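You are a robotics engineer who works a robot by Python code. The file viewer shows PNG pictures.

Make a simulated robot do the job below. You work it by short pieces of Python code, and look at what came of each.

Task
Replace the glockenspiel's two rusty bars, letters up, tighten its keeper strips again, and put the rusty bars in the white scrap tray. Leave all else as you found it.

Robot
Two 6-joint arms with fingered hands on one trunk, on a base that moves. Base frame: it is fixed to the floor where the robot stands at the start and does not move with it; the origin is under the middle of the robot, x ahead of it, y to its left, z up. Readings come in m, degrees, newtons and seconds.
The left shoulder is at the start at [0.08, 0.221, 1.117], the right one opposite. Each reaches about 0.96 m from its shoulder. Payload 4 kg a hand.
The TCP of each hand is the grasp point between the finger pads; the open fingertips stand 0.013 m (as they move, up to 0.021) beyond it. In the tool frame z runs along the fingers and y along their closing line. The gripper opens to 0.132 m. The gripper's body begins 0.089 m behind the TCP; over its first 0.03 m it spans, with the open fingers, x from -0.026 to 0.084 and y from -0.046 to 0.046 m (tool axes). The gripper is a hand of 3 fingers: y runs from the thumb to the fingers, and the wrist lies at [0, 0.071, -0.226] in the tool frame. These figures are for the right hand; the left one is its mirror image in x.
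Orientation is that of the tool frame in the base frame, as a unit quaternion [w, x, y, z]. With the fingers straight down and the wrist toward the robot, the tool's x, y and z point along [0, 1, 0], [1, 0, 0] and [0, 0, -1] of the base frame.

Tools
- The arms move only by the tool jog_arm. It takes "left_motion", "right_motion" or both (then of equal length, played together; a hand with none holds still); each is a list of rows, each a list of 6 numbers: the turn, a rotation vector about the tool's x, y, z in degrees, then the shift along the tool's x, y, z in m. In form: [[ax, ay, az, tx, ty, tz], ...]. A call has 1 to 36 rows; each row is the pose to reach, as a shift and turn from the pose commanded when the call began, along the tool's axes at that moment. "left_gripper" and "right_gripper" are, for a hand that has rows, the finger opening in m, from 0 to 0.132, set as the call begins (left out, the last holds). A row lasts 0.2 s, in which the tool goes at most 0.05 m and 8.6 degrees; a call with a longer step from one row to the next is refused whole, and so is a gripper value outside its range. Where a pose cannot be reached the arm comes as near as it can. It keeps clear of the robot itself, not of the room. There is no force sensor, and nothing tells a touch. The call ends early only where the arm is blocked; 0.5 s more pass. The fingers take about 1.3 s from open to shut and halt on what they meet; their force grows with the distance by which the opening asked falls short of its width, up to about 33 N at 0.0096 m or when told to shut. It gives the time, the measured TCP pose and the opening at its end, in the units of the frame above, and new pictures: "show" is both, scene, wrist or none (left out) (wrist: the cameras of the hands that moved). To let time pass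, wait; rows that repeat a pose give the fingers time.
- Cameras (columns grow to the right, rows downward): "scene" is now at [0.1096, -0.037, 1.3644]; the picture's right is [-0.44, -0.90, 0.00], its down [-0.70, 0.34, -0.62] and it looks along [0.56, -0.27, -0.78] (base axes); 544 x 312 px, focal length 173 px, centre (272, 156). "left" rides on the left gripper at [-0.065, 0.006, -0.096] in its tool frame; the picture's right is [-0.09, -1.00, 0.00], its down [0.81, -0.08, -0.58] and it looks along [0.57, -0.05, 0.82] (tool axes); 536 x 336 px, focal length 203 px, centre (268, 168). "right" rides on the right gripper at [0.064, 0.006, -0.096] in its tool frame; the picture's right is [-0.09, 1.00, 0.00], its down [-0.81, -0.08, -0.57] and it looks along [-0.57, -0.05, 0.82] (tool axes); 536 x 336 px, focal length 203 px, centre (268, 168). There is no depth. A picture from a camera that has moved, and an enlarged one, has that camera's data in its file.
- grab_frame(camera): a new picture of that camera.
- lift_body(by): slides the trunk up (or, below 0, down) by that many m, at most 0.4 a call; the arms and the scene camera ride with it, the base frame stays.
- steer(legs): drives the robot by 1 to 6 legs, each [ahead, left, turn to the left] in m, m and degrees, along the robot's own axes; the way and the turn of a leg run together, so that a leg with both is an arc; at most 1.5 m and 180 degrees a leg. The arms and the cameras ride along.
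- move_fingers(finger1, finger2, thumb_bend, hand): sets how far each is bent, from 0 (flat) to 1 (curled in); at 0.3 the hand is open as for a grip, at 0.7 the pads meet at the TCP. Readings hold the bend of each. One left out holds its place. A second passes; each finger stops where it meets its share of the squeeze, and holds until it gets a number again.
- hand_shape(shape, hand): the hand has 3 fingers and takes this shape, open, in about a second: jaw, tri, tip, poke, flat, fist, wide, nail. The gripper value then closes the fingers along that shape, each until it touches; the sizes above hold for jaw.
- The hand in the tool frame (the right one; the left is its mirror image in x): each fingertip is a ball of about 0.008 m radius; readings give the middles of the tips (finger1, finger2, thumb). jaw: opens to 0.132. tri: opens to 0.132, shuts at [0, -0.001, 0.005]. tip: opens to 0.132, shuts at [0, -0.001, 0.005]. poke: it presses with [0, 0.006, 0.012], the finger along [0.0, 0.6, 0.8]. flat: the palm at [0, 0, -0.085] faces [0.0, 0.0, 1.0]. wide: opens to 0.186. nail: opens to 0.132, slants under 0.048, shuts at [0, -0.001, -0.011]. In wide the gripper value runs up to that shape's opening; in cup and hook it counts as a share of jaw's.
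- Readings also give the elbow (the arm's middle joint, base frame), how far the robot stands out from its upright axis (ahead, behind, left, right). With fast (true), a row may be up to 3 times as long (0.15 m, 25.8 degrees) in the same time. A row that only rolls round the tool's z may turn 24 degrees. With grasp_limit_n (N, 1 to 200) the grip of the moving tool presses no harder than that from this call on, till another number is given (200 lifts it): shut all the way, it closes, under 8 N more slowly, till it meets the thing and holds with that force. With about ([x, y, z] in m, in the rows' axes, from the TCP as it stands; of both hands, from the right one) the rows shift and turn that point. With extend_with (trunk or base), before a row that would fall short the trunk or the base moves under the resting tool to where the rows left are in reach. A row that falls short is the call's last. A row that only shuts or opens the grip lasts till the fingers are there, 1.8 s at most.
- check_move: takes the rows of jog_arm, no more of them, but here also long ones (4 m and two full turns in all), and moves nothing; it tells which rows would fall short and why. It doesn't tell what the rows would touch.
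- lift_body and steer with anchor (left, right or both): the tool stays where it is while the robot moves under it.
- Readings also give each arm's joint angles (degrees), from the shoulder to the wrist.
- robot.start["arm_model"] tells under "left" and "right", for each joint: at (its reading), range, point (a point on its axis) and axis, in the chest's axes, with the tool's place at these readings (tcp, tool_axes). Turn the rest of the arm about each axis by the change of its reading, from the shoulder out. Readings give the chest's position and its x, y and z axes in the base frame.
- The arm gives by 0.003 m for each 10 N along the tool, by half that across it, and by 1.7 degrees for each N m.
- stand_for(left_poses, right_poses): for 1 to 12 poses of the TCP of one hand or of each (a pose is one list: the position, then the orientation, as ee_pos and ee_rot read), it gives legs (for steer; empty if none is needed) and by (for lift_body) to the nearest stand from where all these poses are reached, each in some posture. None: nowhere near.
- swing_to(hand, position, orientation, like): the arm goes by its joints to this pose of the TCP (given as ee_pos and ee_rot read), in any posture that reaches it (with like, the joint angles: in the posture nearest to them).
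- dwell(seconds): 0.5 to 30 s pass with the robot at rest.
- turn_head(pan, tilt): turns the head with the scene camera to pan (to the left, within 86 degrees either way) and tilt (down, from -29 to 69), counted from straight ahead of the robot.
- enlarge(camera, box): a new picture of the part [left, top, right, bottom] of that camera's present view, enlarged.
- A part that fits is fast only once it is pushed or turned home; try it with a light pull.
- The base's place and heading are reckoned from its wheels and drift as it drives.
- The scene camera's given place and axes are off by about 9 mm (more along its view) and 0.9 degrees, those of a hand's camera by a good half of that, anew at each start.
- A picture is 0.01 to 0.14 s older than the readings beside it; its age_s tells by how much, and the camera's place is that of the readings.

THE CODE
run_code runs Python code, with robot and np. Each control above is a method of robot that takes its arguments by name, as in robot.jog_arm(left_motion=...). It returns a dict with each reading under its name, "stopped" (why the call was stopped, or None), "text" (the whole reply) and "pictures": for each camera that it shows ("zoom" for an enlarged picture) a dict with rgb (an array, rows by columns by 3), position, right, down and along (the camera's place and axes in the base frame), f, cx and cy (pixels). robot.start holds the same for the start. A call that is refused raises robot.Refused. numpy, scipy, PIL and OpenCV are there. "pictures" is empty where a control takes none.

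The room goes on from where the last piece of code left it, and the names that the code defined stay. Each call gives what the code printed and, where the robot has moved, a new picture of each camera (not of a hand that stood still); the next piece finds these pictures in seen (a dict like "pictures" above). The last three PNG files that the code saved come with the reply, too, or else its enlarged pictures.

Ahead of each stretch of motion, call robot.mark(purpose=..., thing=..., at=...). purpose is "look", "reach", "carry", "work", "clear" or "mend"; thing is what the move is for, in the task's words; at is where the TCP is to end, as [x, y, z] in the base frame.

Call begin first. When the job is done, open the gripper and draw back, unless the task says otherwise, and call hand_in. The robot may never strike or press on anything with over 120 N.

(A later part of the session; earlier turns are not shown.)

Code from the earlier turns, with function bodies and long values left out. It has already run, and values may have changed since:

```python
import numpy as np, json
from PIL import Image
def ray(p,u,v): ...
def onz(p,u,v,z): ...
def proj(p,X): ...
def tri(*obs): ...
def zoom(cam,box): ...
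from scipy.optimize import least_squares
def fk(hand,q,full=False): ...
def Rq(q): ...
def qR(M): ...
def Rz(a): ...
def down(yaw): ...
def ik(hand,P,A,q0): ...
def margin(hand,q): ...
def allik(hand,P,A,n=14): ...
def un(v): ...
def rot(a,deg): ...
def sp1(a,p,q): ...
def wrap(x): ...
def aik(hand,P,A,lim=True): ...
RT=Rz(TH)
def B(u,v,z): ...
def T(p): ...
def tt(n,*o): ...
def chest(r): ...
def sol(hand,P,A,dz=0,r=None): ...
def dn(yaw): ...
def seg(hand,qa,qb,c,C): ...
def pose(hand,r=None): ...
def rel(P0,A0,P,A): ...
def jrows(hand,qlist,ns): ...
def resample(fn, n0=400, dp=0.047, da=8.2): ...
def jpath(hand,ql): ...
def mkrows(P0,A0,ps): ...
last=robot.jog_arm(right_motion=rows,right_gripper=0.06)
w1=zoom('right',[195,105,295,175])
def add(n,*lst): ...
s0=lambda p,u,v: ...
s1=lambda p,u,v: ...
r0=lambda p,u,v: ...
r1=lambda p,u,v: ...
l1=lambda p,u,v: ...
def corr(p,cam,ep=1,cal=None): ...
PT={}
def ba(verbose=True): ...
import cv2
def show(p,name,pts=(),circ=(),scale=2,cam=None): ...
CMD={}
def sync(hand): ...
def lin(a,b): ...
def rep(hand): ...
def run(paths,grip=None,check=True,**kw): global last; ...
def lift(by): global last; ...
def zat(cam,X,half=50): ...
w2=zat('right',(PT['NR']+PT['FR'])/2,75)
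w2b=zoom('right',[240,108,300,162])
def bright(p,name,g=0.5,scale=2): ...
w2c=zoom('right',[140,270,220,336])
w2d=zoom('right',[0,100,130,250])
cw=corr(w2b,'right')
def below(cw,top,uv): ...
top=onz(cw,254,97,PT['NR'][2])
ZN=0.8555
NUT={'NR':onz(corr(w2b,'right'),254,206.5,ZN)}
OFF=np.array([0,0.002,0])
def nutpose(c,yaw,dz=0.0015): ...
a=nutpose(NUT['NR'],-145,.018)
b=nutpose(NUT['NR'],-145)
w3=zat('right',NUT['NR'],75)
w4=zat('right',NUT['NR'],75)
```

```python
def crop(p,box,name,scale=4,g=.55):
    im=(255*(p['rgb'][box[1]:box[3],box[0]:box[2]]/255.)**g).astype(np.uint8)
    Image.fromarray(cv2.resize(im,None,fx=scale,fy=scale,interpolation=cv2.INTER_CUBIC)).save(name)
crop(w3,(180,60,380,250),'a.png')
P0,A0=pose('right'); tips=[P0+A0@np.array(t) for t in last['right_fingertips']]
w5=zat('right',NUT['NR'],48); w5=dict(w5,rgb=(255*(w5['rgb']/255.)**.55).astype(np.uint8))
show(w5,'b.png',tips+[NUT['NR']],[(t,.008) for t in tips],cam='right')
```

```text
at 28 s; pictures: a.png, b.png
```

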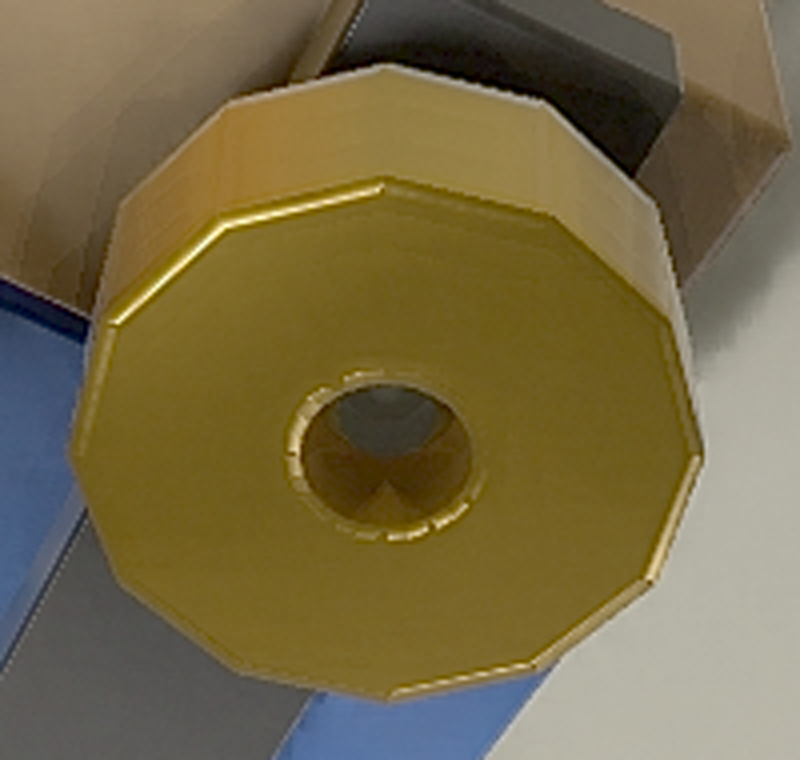

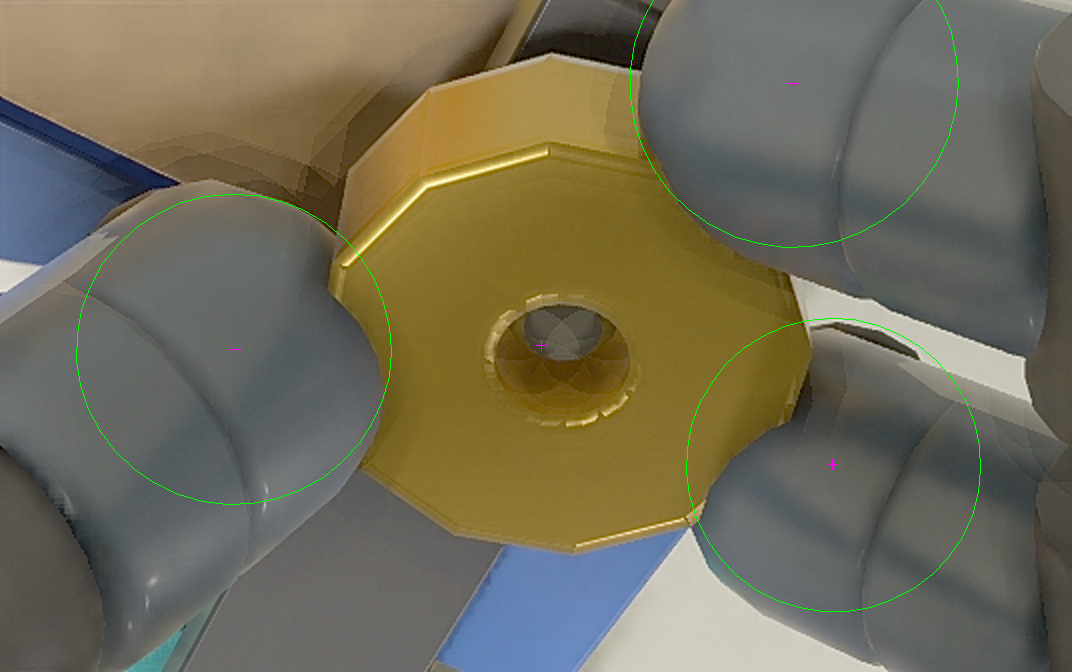

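```python
V2=np.array([(508,194),(628,226),(708,308),(738,413),(698,516),(617,582),(507,608),(397,584),(308,513),(277,413),(311,313),(388,233)])/2
V3=np.array([(385,177),(553,214),(672,320),(705,458),(657,582),(541,670),(390,702),(238,672),(119,585),(70,458),(104,320),(218,215)])/4+[180,60]
def fitpoly(p,cam,V,Rr,z0=ZN):
    cw=corr(p,cam); c0=np.mean([onz(cw,*v,z0) for v in V],0); d=onz(cw,*V[0],z0)-c0
    def f(x): return np.ravel([proj(cw,x[:3]+Rr*np.array([np.cos(x[3]-k*np.pi/6),np.sin(x[3]-k*np.pi/6),0]))-V[k] for k in range(12)])
    s=least_squares(f,np.r_[c0,np.arctan2(d[1],d[0])],x_scale=[.001]*3+[.1]); return s.x,np.sqrt(np.mean(s.fun**2))
for Rr in(.0122,.0125,.013,.0135):
    a,e=fitpoly(w2b,'right',V2,Rr); b,e2=fitpoly(w3,'right',V3,Rr); print(Rr,T(a[:3]),round(e,2),T(b[:3]),round(e2,2),np.degrees([a[3],b[3]]))
print(w2b['position'],w3['position'])
```

```text
0.0122 [ 0.4408 -0.63    0.8592] 1.35 [ 0.4398 -0.6305  0.8597] 0.31 [-49.9875 -49.9422]
0.0125 [ 0.44   -0.6287  0.8562] 1.35 [ 0.439  -0.6292  0.8574] 0.31 [-49.9875 -49.9422]
0.013 [ 0.4387 -0.6264  0.8513] 1.35 [ 0.4378 -0.6269  0.8536] 0.31 [-49.9875 -49.9422]
0.0135 [ 0.4374 -0.6242  0.8464] 1.35 [ 0.4365 -0.6247  0.8499] 0.31 [-49.9875 -49.9422]
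[ 0.5852 -0.5892  0.9826] [ 0.5828 -0.5914  0.9541]
at 28 s; pictures: none, as the robot has not moved
```

```python
def arc(hand,dyaw,dz=0,step=8.2,off=OFF):
    P0,A0=CMD[hand]; c=P0+A0@off; n=int(np.ceil(abs(dyaw)/step)); out=[]
    for s in np.linspace(0,1,n+1)[1:]:
        A=Rz(dyaw*s)@A0; out.append((c-A@off+[0,0,dz*s],A))
    return out
print(robot.check_move(right_motion=mkrows(*CMD['right'],arc('right',294,.001)))['text'])
robot.mark(purpose='work',thing='keeper strip thumb nut (near right): unscrew',at=CMD['right'][0].tolist())
run({'right':arc('right',90,.0003)})
print(last['right_fingertips'],last['right_bend'])
w6=zat('right',NUT['NR'],75)
s4=zoom('scene',[226,160,326,200])
```

```text
every row is in reach
right fingertips at the last pose, as now bent (base frame): [[0.526, -0.55, 0.854], [0.533, -0.528, 0.854], [0.558, -0.55, 0.856]]
right T [ 0.4384 -0.626   0.8584] yaw -55.1 err mm [-0.3  0.7  1.1] deg [-0.   0.1 -0.1] grip 0.017 q [6.7, 3.0, 0.0, 71.4, 29.4, -101.9, 47.2] 
[[0.0116, 0.0151, 0.0054], [-0.0122, 0.0141, 0.0052], [-0.0004, -0.0154, 0.0031]] [0.66, 0.66, 0.65]
at 31 s; pictures: scene, right, 089_zoom.png, 090_zoom.png
```

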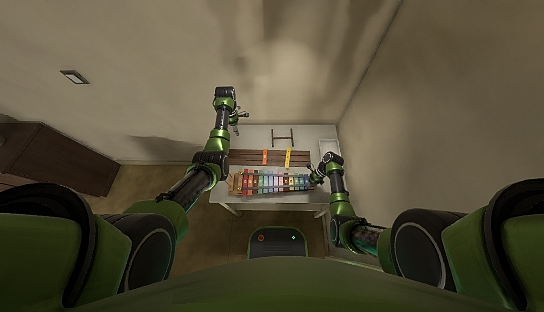

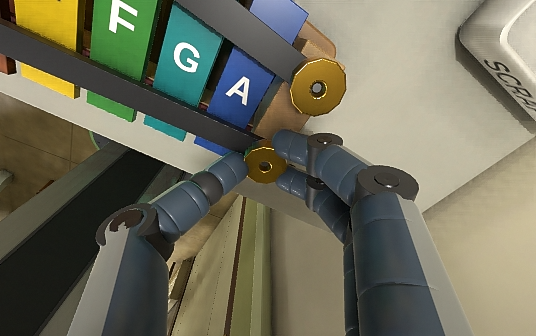

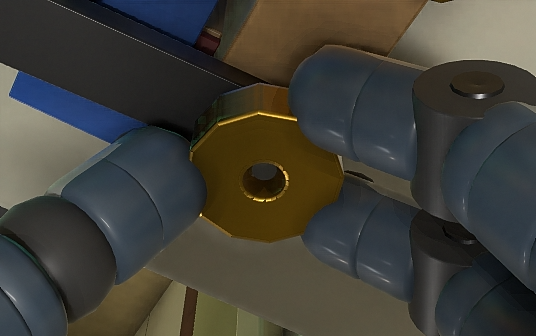

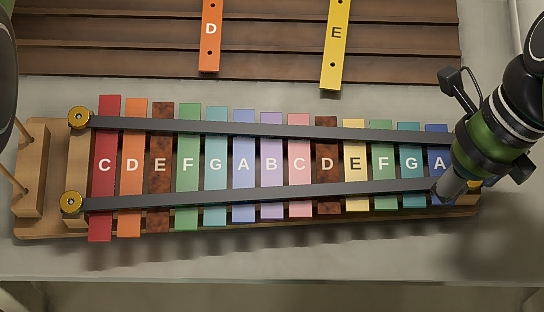

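```python
w6b=zoom('right',[150,20,360,150]); w6c=zat('right',NUT['NR'],48)
run({'right':arc('right',204,.001)})
print(last['right_fingertips'],last['right_bend'])
w7=zat('right',NUT['NR'],48)
bright(w6b,'a.png',.8); bright(w6c,'b.png'); bright(w7,'c.png')
```

```text
right T [ 0.4416 -0.6301  0.8594] yaw 148.7 err mm [ 0.1 -0.6  1.1] deg [-0.4 -0.  -0.3] grip 0.016 q [-10.0, -11.9, 0.0, 86.8, -35.1, -48.1, -121.4] 
[[0.0125, 0.0138, 0.0044], [-0.0122, 0.0141, 0.0052], [-0.0003, -0.0147, 0.0035]] [0.67, 0.67, 0.65]
at 37 s; pictures: scene, right, a.png, b.png, c.png
```

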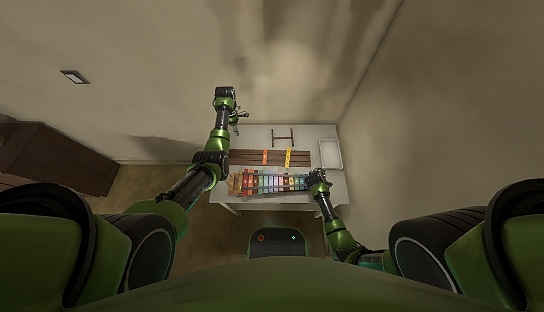

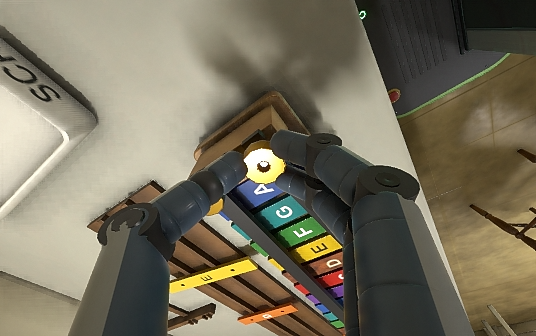

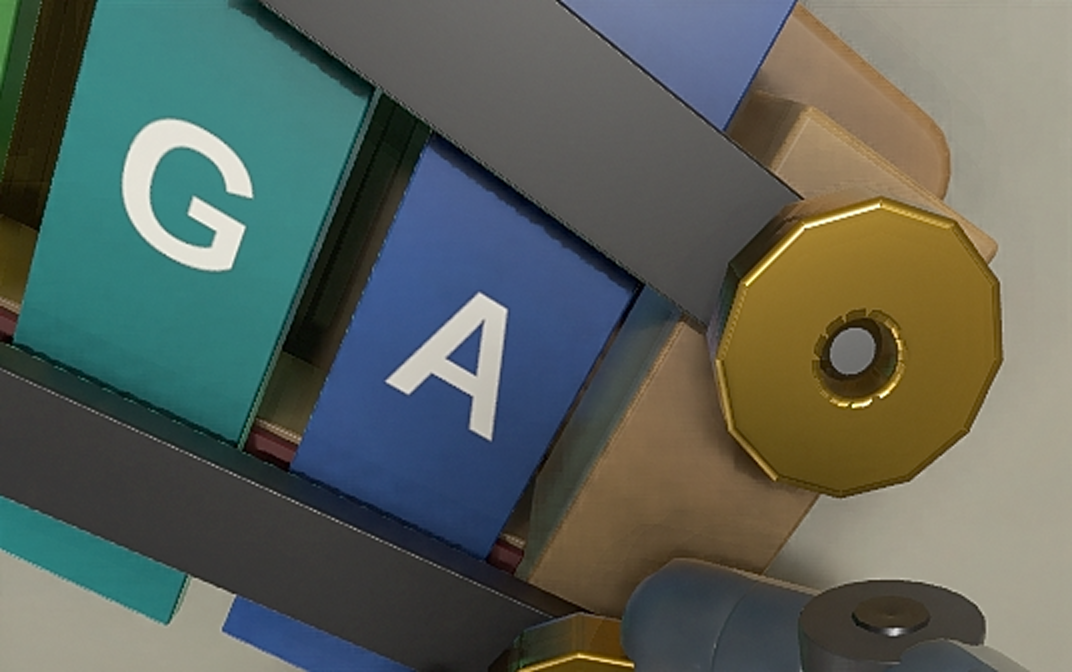

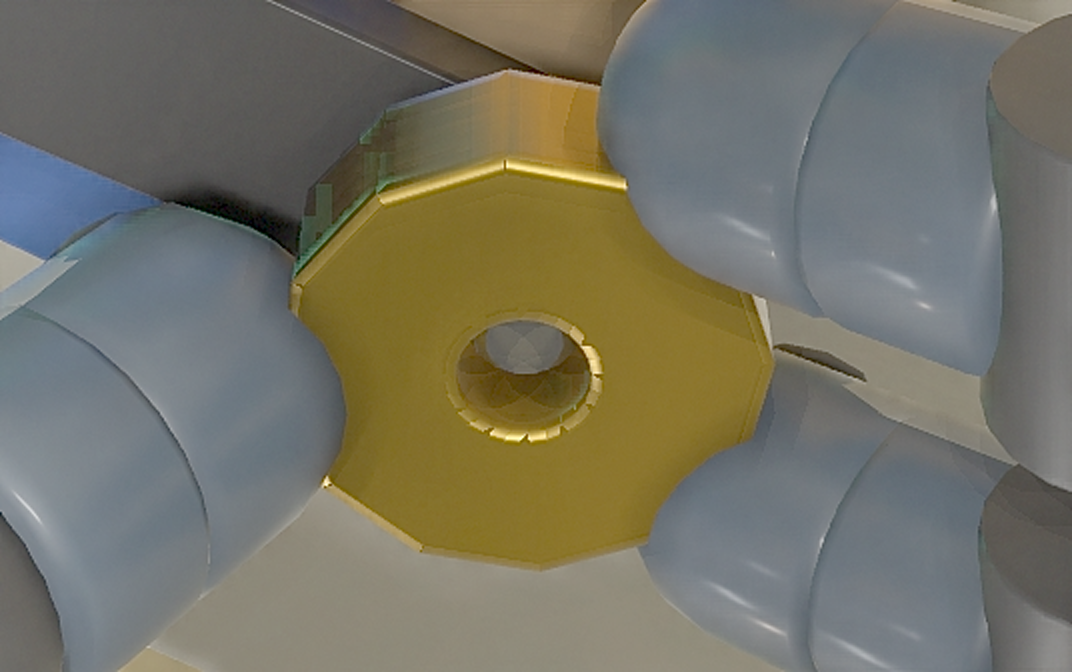

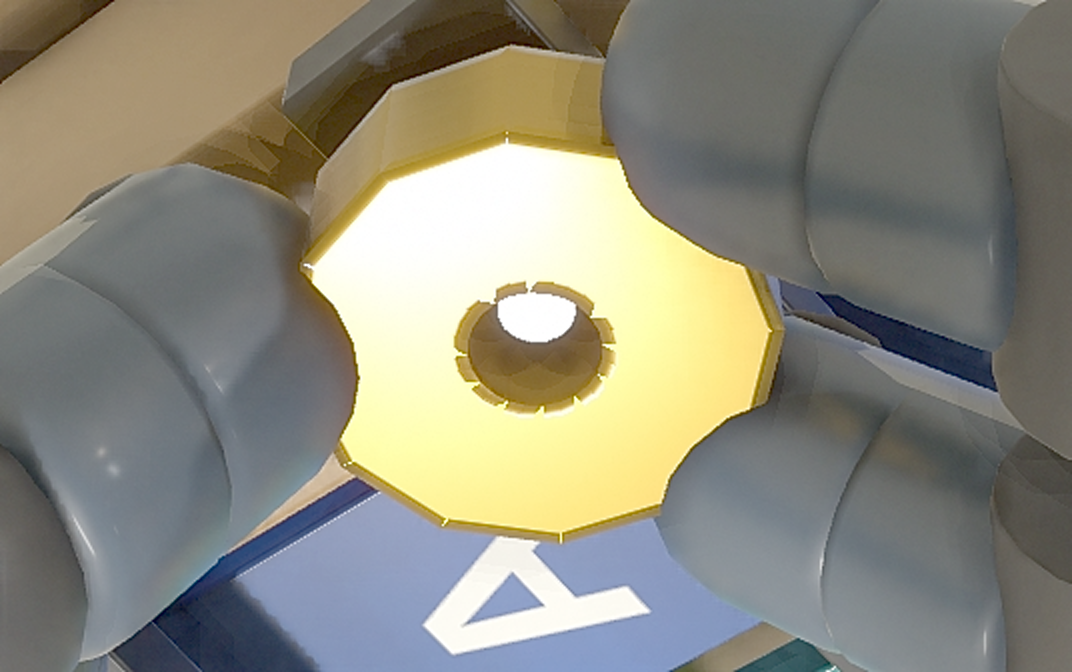

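```python
def shift(hand,d,dp=.008):
    P,A=CMD[hand]; return resample(lin((P,A),(P+np.array(d,float),A)),n0=50,dp=dp)
robot.mark(purpose='work',thing='keeper strip thumb nut (near right): light pull',at=(CMD['right'][0]+[0,0,.002]).tolist())
run({'right':shift('right',[0,0,.002])})
print(last['right_fingertips'],last['right_bend'])
w8=zat('right',NUT['NR'],48); bright(w8,'c.png')
print(w7['cx'],w7['cy'],w8['cx'],w8['cy'])
```

```text
right T [ 0.4414 -0.6299  0.8597] yaw 148.8 err mm [-0.1 -0.5 -0.6] deg [ 0.   0.2 -0.2] grip 0.0159 q [-9.8, -12.0, 0.0, 87.0, -34.5, -48.0, -122.0] 
[[0.0125, 0.0138, 0.0044], [-0.0122, 0.0141, 0.0052], [-0.0003, -0.0147, 0.0035]] [0.67, 0.67, 0.65]
290.3 179.2 284.8 190.3
at 37 s; pictures: scene, c.png
```

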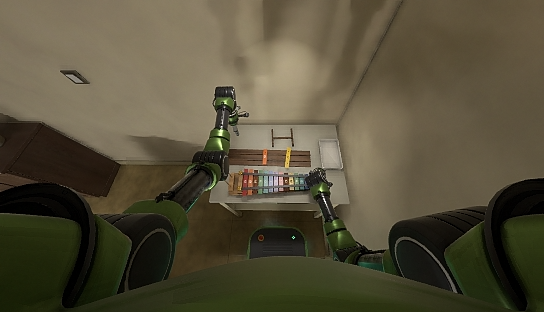

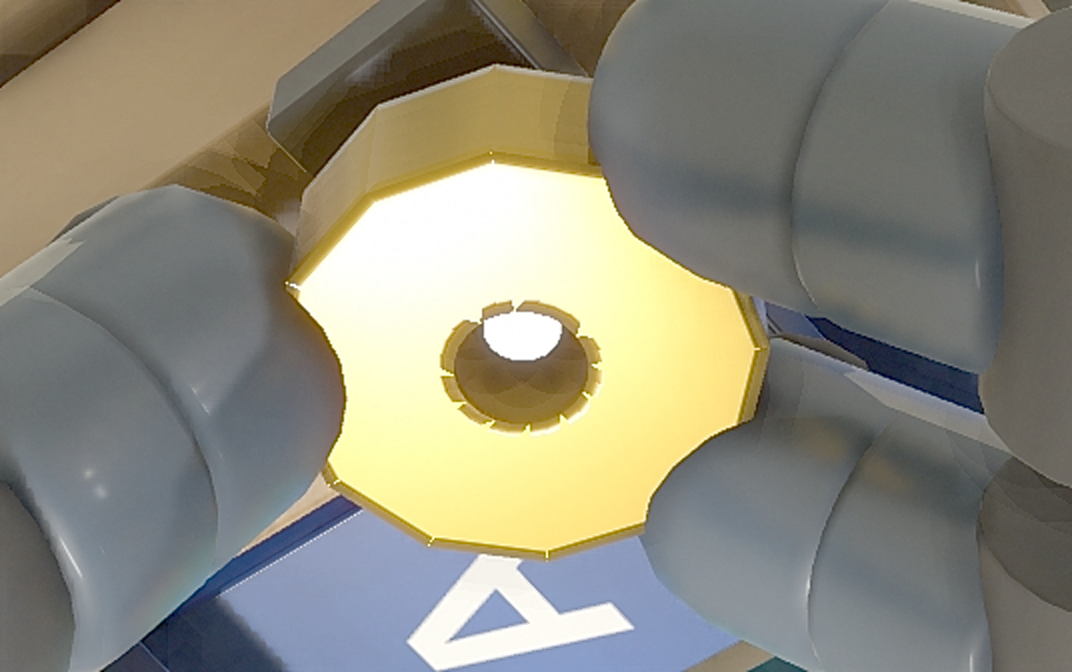

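```python
def yawof(A):
    y=RT.T@A[:,1]; return np.degrees(np.arctan2(y[1],y[0]))
def back_path(hand,dyaw,dz=0,up=.015,step=20):
    P0,A0=CMD[hand]; c=P0+A0@OFF; n=int(np.ceil(abs(dyaw)/step))
    ps=[(P0,A0),(P0+[0,0,.006],A0),(P0+[0,0,up],A0)]
    for s in np.linspace(0,1,n+1)[1:]:
        A=Rz(dyaw*s)@A0; ps.append((c-A@OFF+[0,0,up],A))
    Pe=c-A@OFF
    return ps+[(Pe+[0,0,up*.6],A),(Pe+[0,0,dz+.003],A),(Pe+[0,0,dz],A)]
robot.mark(purpose='work',thing='keeper strip thumb nut (near right): unscrew',at=CMD['right'][0].tolist())
try:
    run({'right':back_path('right',-294,-.0035)},{'right':0.034})
except robot.Refused as e: print('refused',e)
w9=zat('right',NUT['NR'],95); bright(w9,'c.png')
```

```text
Traceback (most recent call last):
  File "code38", line 13, in <module>
    run({'right':back_path('right',-294,-.0035)},{'right':0.034})
    ~~~^^^^^^^^^^^^^^^^^^^^^^^^^^^^^^^^^^^^^^^^^^^^^^^^^^^^^^^^^^
  File "code29", line 18, in run
    if 'short' in ck: raise Exception(ck)
                      ^^^^^^^^^^^^^^^^^^^
Exception: right hand would fall short: row 10, 11, 12 (row 10: joint 5 at its end (1 is at the shoulder); short by 0.002 m and 7.0 degrees; another posture of the arm reaches the last pose; with extend_with the robot looks for a place from which the rows are in reach)
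right fingertips at the last pose, as now bent (base frame): [[0.541, -0.561, 0.854], [0.524, -0.544, 0.853], [0.554, -0.531, 0.854]]
at 37 s; pictures: scene
```

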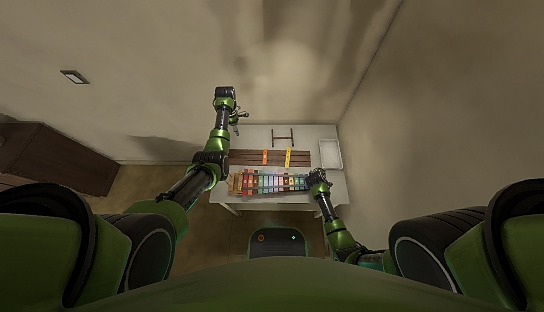

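```python
def back_path(hand,dyaw,dz=0,up=.018,step=20,lean=7,dxy=(0,0,0)):
    P0,A0=CMD[hand]; c=P0+A0@OFF; n=int(np.ceil(abs(dyaw)/step)); y0=yawof(A0); dxy=np.array(dxy,float)
    ps=[(P0,A0),(P0+[0,0,.007],A0),(P0+[0,0,up],A0)]
    for s in np.linspace(0,1,n+1)[1:]:
        y=wrap(y0+dyaw*s); k=np.cos(np.radians(np.clip(y,-90,90)))**2
        A=rot(B(0,1,0),-lean*k)@Rz(dyaw*s)@A0; ps.append((c+dxy*s-A@OFF+[0,0,up],A))
    Pe=c+dxy-A@OFF
    return ps+[(Pe+[0,0,up],A),(Pe+[0,0,up*.5],A),(Pe+[0,0,dz],A)]
bp=back_path('right',-294,-.0035)
robot.mark(purpose='work',thing='keeper strip thumb nut (near right): unscrew',at=bp[-1][0].tolist())
try:
    run({'right':bp},{'right':0.034})
except robot.Refused as e:
    print('refused',e); run({'right':bp},{'right':0.034},fast=True)
w9=zat('right',NUT['NR'],95); bright(w9,'c.png')
```

```text
right T [ 0.4398 -0.6277  0.8591] yaw -144.8 err mm [-1.7 -0.5  2.3] deg [-0.3 -0.1  0.2] grip 0.0336 q [5.5, -11.9, 0.0, 86.8, 34.3, -47.7, 121.8]
at 43 s; pictures: scene, right, c.png
```

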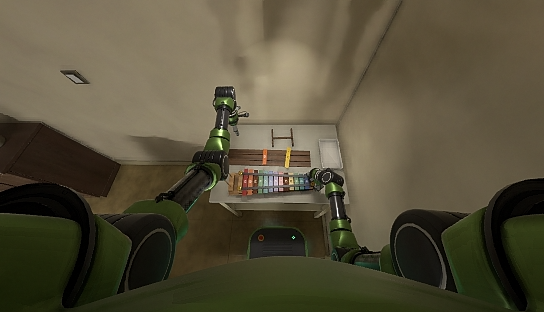

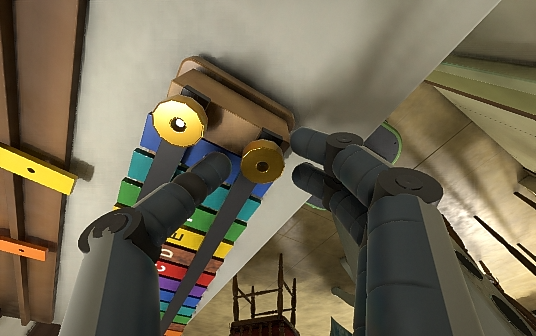

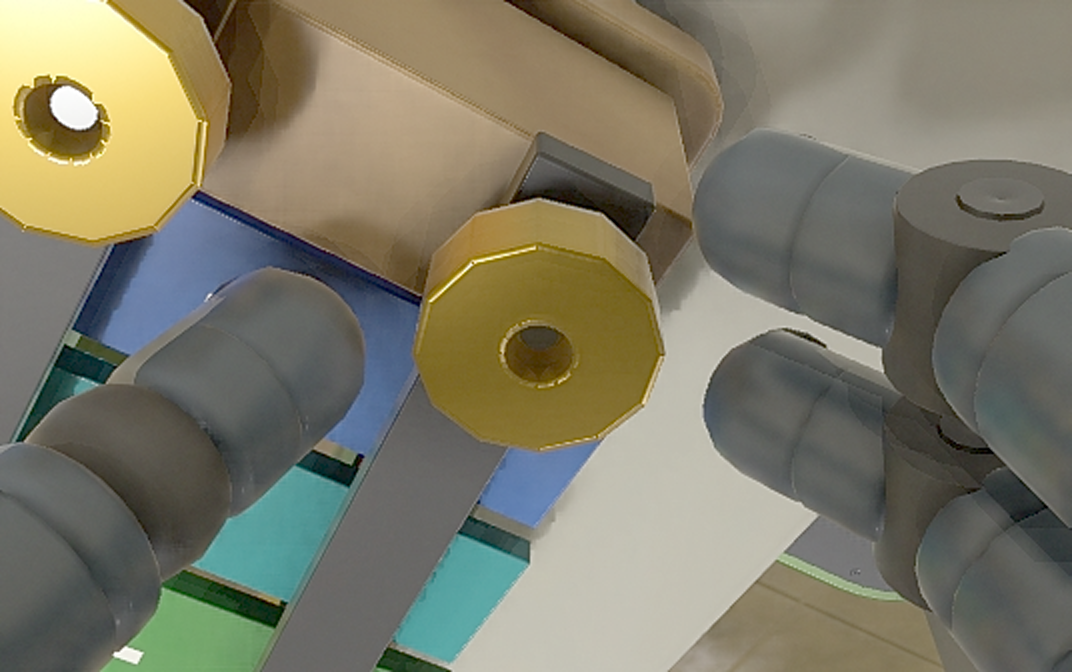

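```python
def stroke(hand,dyaw,dz=.0006,pull=0,force=18,step=9,pre=0):
    ps=[CMD[hand]]+[(p+[0,0,pre],a) for p,a in arc(hand,dyaw,dz,step)]
    if pull: ps.append((ps[-1][0]+[0,0,pull],ps[-1][1]))
    run({hand:ps},{hand:0.0},grasp_limit_n=force)
def nutview(hand,name='c.png',g=.55):
    P,A=pose(hand); box=[217,132,313,192] if hand=='right' else [223,132,319,192]
    p=zoom(hand,box); bright(p,name,g); return p
stroke('right',294,pull=.002,pre=-.0008)
w10=nutview('right')
```

```text
right T [ 0.4375 -0.6341  0.8584] yaw 149.1 err mm [-4.  -4.7 -0.2] deg [-0.4  0.4  0.1] grip 0.0151 q [-9.5, -11.9, 0.0, 86.7, -34.5, -48.1, -122.6]
at 51 s; pictures: scene, right, c.png
```

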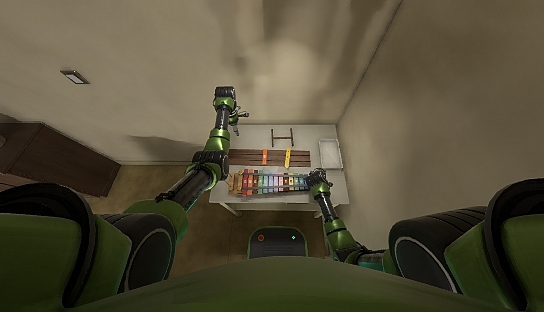

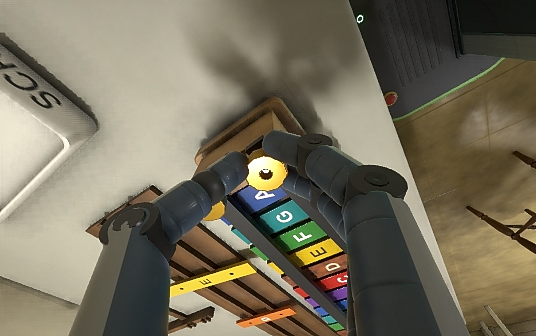

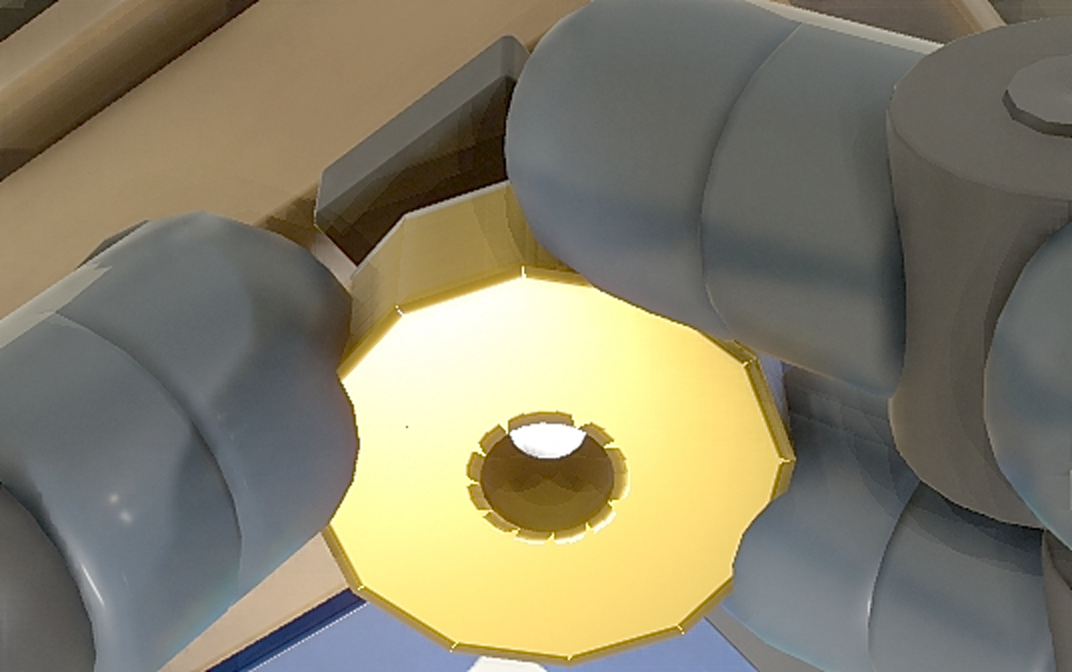

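```python
print(last['text'])
p=robot.grab_frame(camera='right'); print(p['text']); print({a:b for a,b in p['pictures']['right'].items() if a!='rgb'})
print(w8['position'],w10['position'])
ck=robot.check_move(right_motion=[[0,0,0,0,0,0]]); print(ck['text']); print(ck.keys())
P,A=pose('right'); print([ (P+A@np.array(t)).round(4) for t in last['right_fingertips']])
```

```text
time: 51.0
left_ee_pos: [0.7746, -0.0679, 1.0547]
left_ee_rot: [0.157, 0.624, 0.742, 0.189]
left_grip_width: 0.132
left_shape: jaw
left_bend: [0.3, 0.3, 0.3]
left_fingertips: [[-0.0123, 0.0742, 0.0046], [0.0115, 0.0737, 0.0046], [0.0001, -0.0745, 0.0039]]
left_joint angles: [0.0, 37.1, 0.0, 55.8, 0.0, -104.3, 0.0]
left_elbow: [0.3871, -0.1322, 1.3072]
right_ee_pos: [0.541, -0.5485, 0.8584]
right_ee_rot: [-0.005, -0.567, 0.824, -0.001]
right_grip_width: 0.0151
right_shape: jaw
right_bend: [0.69, 0.65, 0.65]
right_fingertips: [[0.0123, 0.0101, 0.0051], [-0.0118, 0.0169, 0.0048], [-0.0001, -0.0151, 0.0027]]
right_joint angles: [-9.5, -11.9, 0.0, 86.7, -34.5, -48.1, -122.6]
right_elbow: [0.1703, -0.625, 1.2114]
right joints allow a turn about the tool's z of: [320.0, -30.0]
trunk travel left (down, up): [-0.839, 0.001]
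robot x, y, heading: [0.0946, -0.4102, 10.0]
stands out: [0.807, 0.29, 0.291, 0.305]
chest position: [0.0976, -0.4108, 1.5866]
chest axes: [[0.9852, 0.1712, -0.0023], [-0.1712, 0.9852, 0.001], [0.0024, -0.0006, 1.0]]
head pan, tilt: [-0.1, 62.1]
taken
{'position': array([ 0.5138, -0.6052,  0.954 ]), 'right': array([-0.8967,  0.4424,  0.0033]), 'down': array([0.3662, 0.7381, 0.5666]), 'along': array([ 0.2482,  0.5093, -0.824 ]), 'f': 203.1, 'cx': 268.0, 'cy': 168.0, 'age_s': 0.032}
[ 0.5159 -0.6004  0.9549] [ 0.5138 -0.6052  0.954 ]
every row is in reach
right fingertips at the last pose, as now bent (base frame): [[0.529, -0.552, 0.854], [0.531, -0.527, 0.854], [0.557, -0.55, 0.856]]
dict_keys(['stopped', 'text', 'every row is in reach', 'right fingertips at the last pose, as now bent (base frame)', 'pictures'])
[array([ 0.5271, -0.5564,  0.8535]), array([ 0.5294, -0.5315,  0.8536]), array([ 0.5551, -0.5538,  0.8556])]
at 51 s; pictures: scene
```

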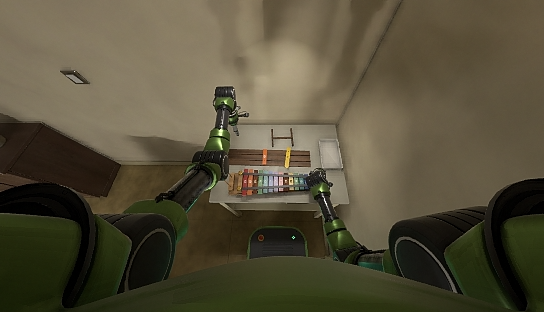

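```python
bp=back_path('right',-294,-.0015)
robot.mark(purpose='work',thing='keeper strip thumb nut (near right): unscrew',at=bp[-1][0].tolist())
run({'right':bp},{'right':0.034},grasp_limit_n=200)
w11=nutview('right')
w11b=zoom('right',[150,50,330,200]); 
cw=corr(w11b,'right'); print([proj(cw,PT[n]) for n in('FR','NR')]); bright(w11b,'a.png',.7)
```

```text
right T [ 0.4389 -0.6285  0.8577] yaw -144.9 err mm [-2.5 -1.2  0.6] deg [ 0.1 -0.   0.1] grip 0.0355 q [5.8, -11.9, 0.0, 86.7, 34.8, -47.9, 121.4] 
[array([133.9472, 168.3476]), array([322.1324, 259.9247])]
at 57 s; pictures: scene, right, c.png, a.png
```

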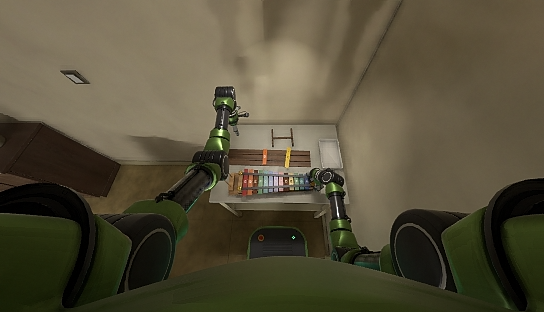

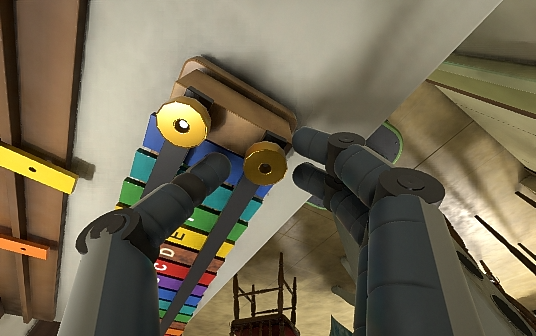

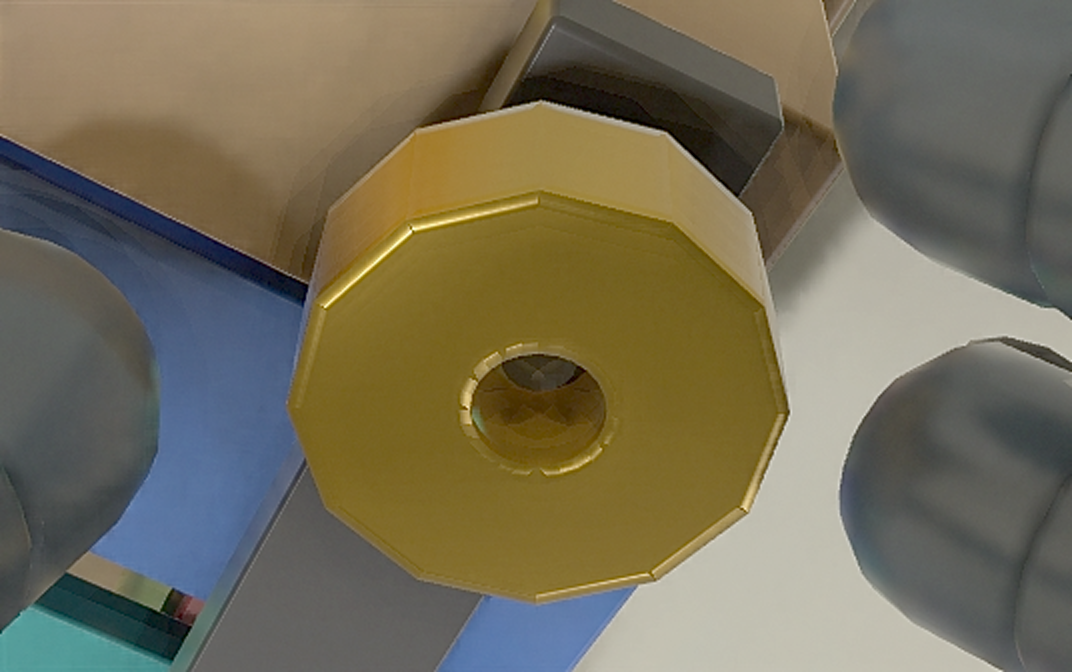

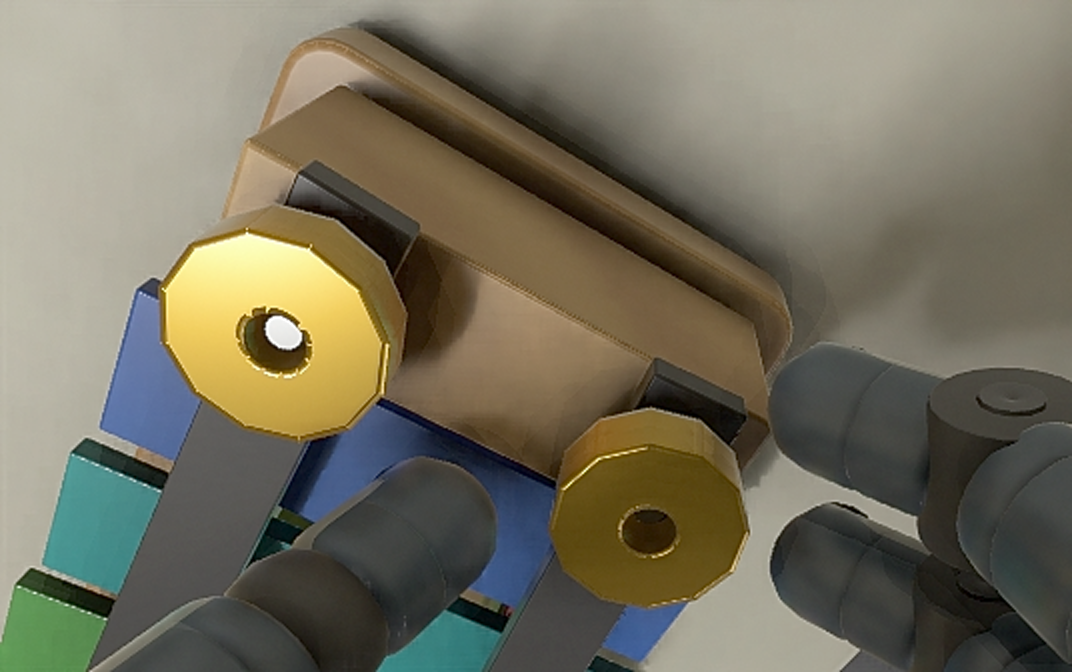

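```python
def stroke(hand,dyaw,dz=.0008,pull=0,g=.015,step=9,pre=0):
    ps=[CMD[hand]]+[(p+[0,0,pre],a) for p,a in arc(hand,dyaw,dz,step)]
    if pull: ps.append((ps[-1][0]+[0,0,pull],ps[-1][1]))
    run({hand:ps},{hand:g}); print(last[hand+'_fingertips'])
stroke('right',294,pull=.002,pre=.0005)
w12=nutview('right')
```

```text
right T [ 0.4399 -0.6309  0.8594] yaw 149.1 err mm [-1.6 -1.5 -1. ] deg [-0.2  0.   0.1] grip 0.0175 q [-9.7, -12.1, 0.0, 87.2, -34.4, -47.8, -122.2] 
[[0.0115, 0.0156, 0.0044], [-0.0121, 0.0146, 0.004], [0.0, -0.0161, 0.0032]]
at 65 s; pictures: scene, right, c.png
```

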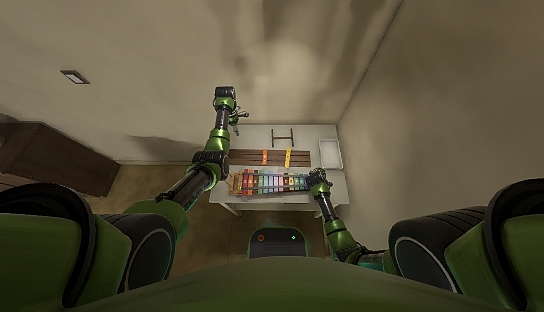

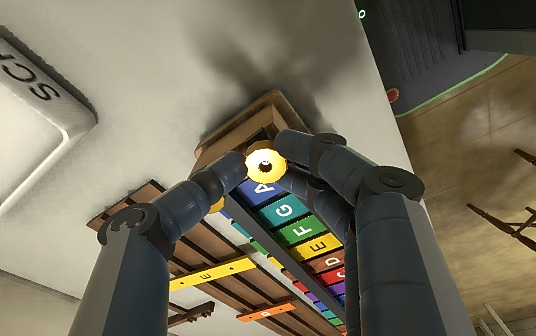

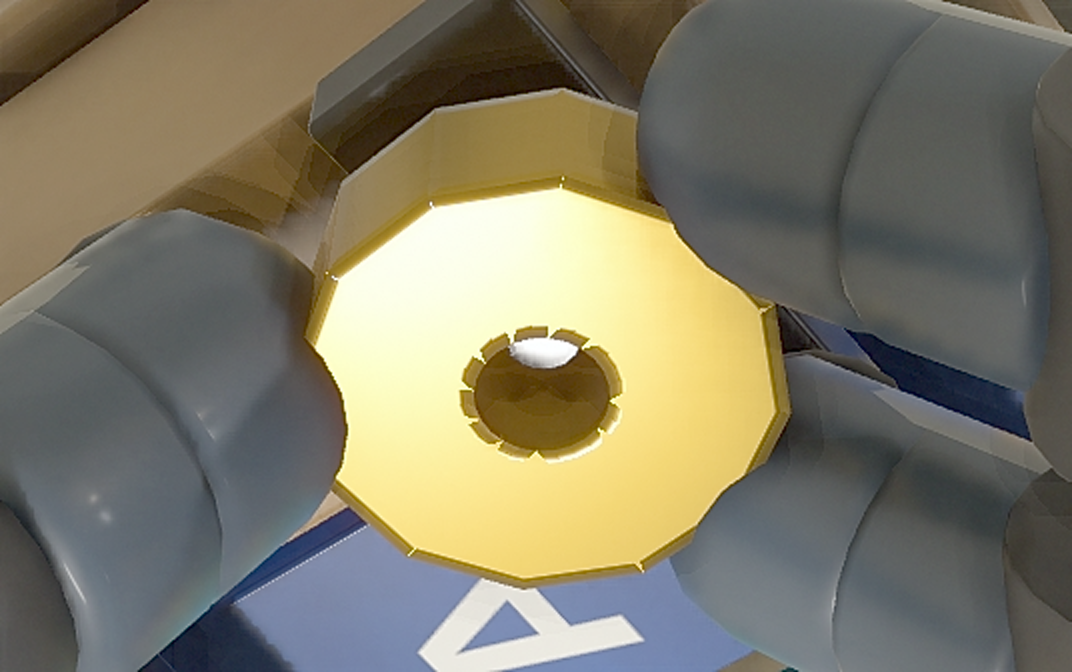

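```python
bp=back_path('right',-294,-.0022)
robot.mark(purpose='work',thing='keeper strip thumb nut (near right): unscrew',at=bp[-1][0].tolist())
run({'right':bp},{'right':0.034})
w13=nutview('right','a.png')
stroke('right',294,pull=.002)
w14=nutview('right')
```

```text
right T [ 0.4388 -0.628   0.859 ] yaw -145.0 err mm [-2.7 -0.8  0.8] deg [-0.3 -0.1 -0. ] grip 0.0334 q [5.4, -12.1, 0.0, 87.1, 34.1, -47.7, 122.3] 
right T [ 0.4405 -0.6314  0.8595] yaw 149.0 err mm [-1.1 -2.  -1.5] deg [-0.2  0.  -0. ] grip 0.0176 q [-9.8, -12.0, 0.0, 87.2, -34.5, -48.2, -122.1] 
[[0.0125, 0.0154, 0.0049], [-0.0127, 0.0145, 0.0033], [0.0001, -0.0163, 0.0029]]
at 78 s; pictures: scene, a.png, c.png
```

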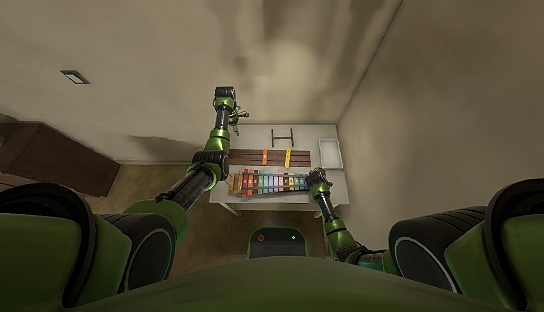

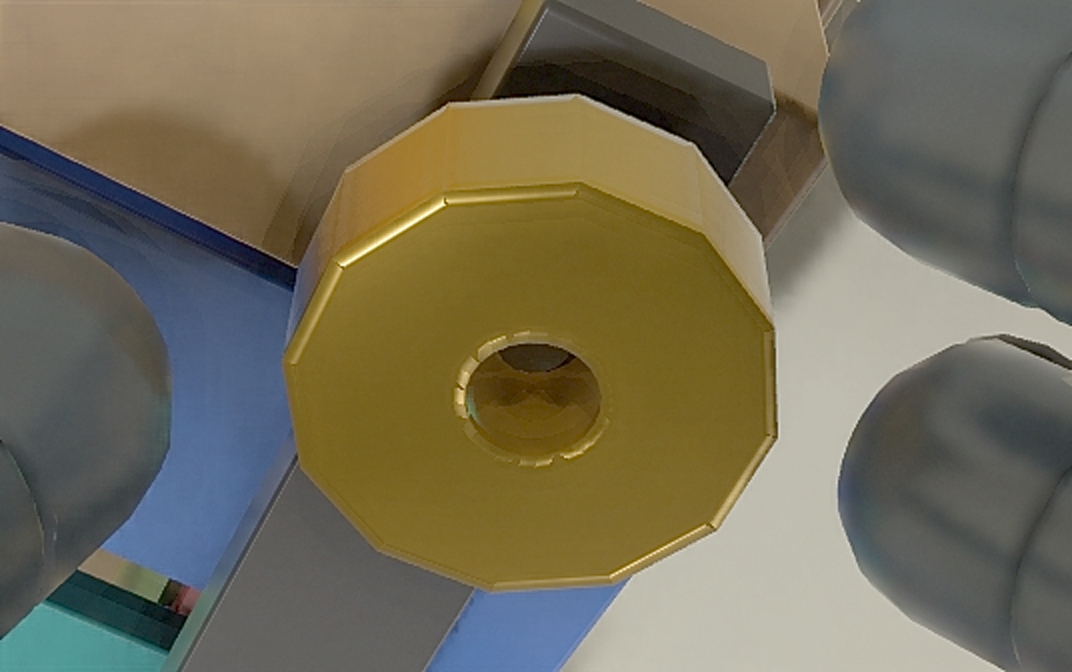

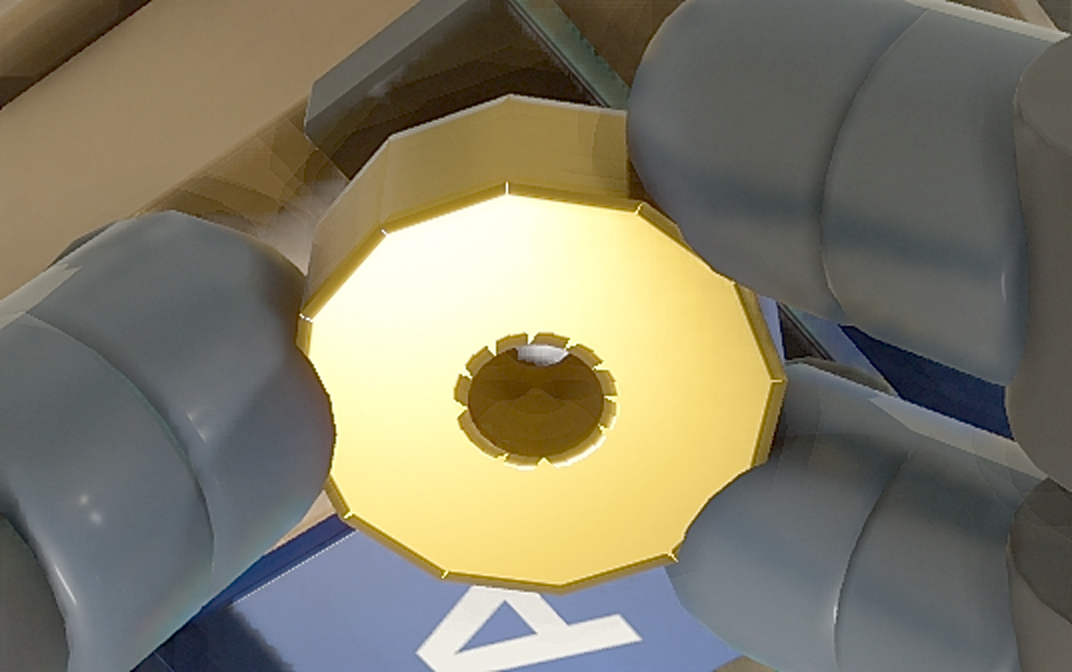

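```python
P,A=CMD['right']
robot.mark(purpose='look',thing='keeper strip under its thumb nut',at=P.tolist())
ps=[(P,A),(P,A)]+arc('right',-59,-.002,15)
run({'right':ps},{'right':0.036})
w15=zoom('right',[205,105,325,180]); bright(w15,'a.png',.45)
w15b=zoom('right',[205,150,325,240]); bright(w15b,'b.png',.45)
```

```text
right T [ 0.4381 -0.6312  0.8603] yaw 89.9 err mm [-1.8 -0.8  1.3] deg [ 0.  -0.1 -0.1] grip 0.0376 q [-13.6, -2.4, 0.0, 77.9, -38.8, -87.2, -70.2]
at 81 s; pictures: scene, right, a.png, b.png
```

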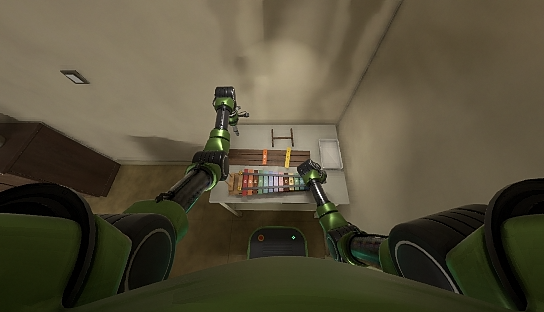

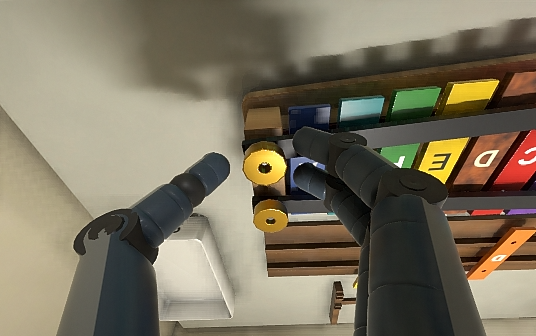

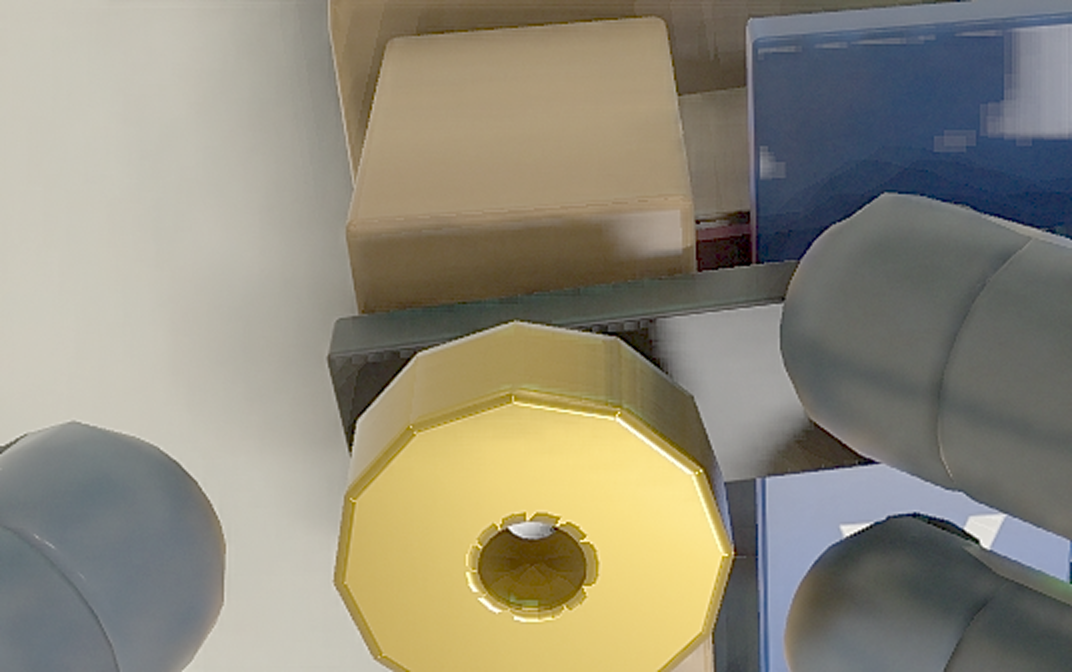

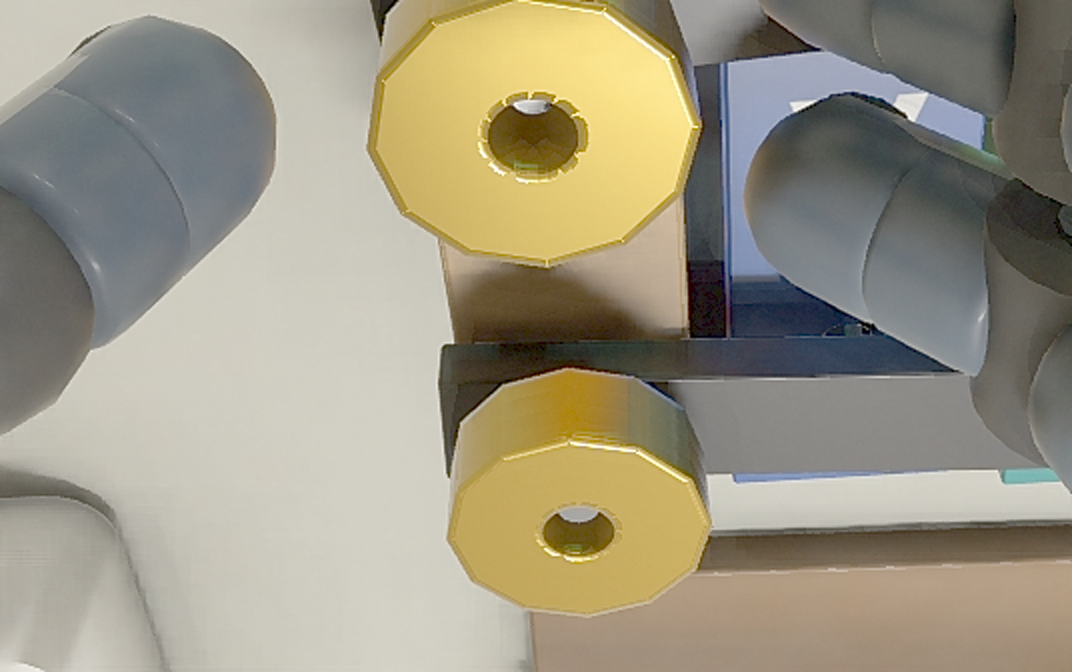

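```python
bp=back_path('right',-180,0)[1:]
robot.mark(purpose='look',thing='keeper strip under its thumb nut',at=bp[-1][0].tolist())
run({'right':bp})
w16=zoom('right',[205,105,325,180]); bright(w16,'a.png',.45)
w16b=zoom('right',[160,0,380,140]); bright(w16b,'b.png',.55)
```

```text
right T [ 0.4389 -0.6265  0.8595] yaw -90.1 err mm [-1.  -0.1  0.5] deg [ 0.  -0.1 -0.1] grip 0.0376 q [9.4, -3.1, 0.0, 78.5, 39.5, -84.6, 73.3]
at 84 s; pictures: scene, right, a.png, b.png
```

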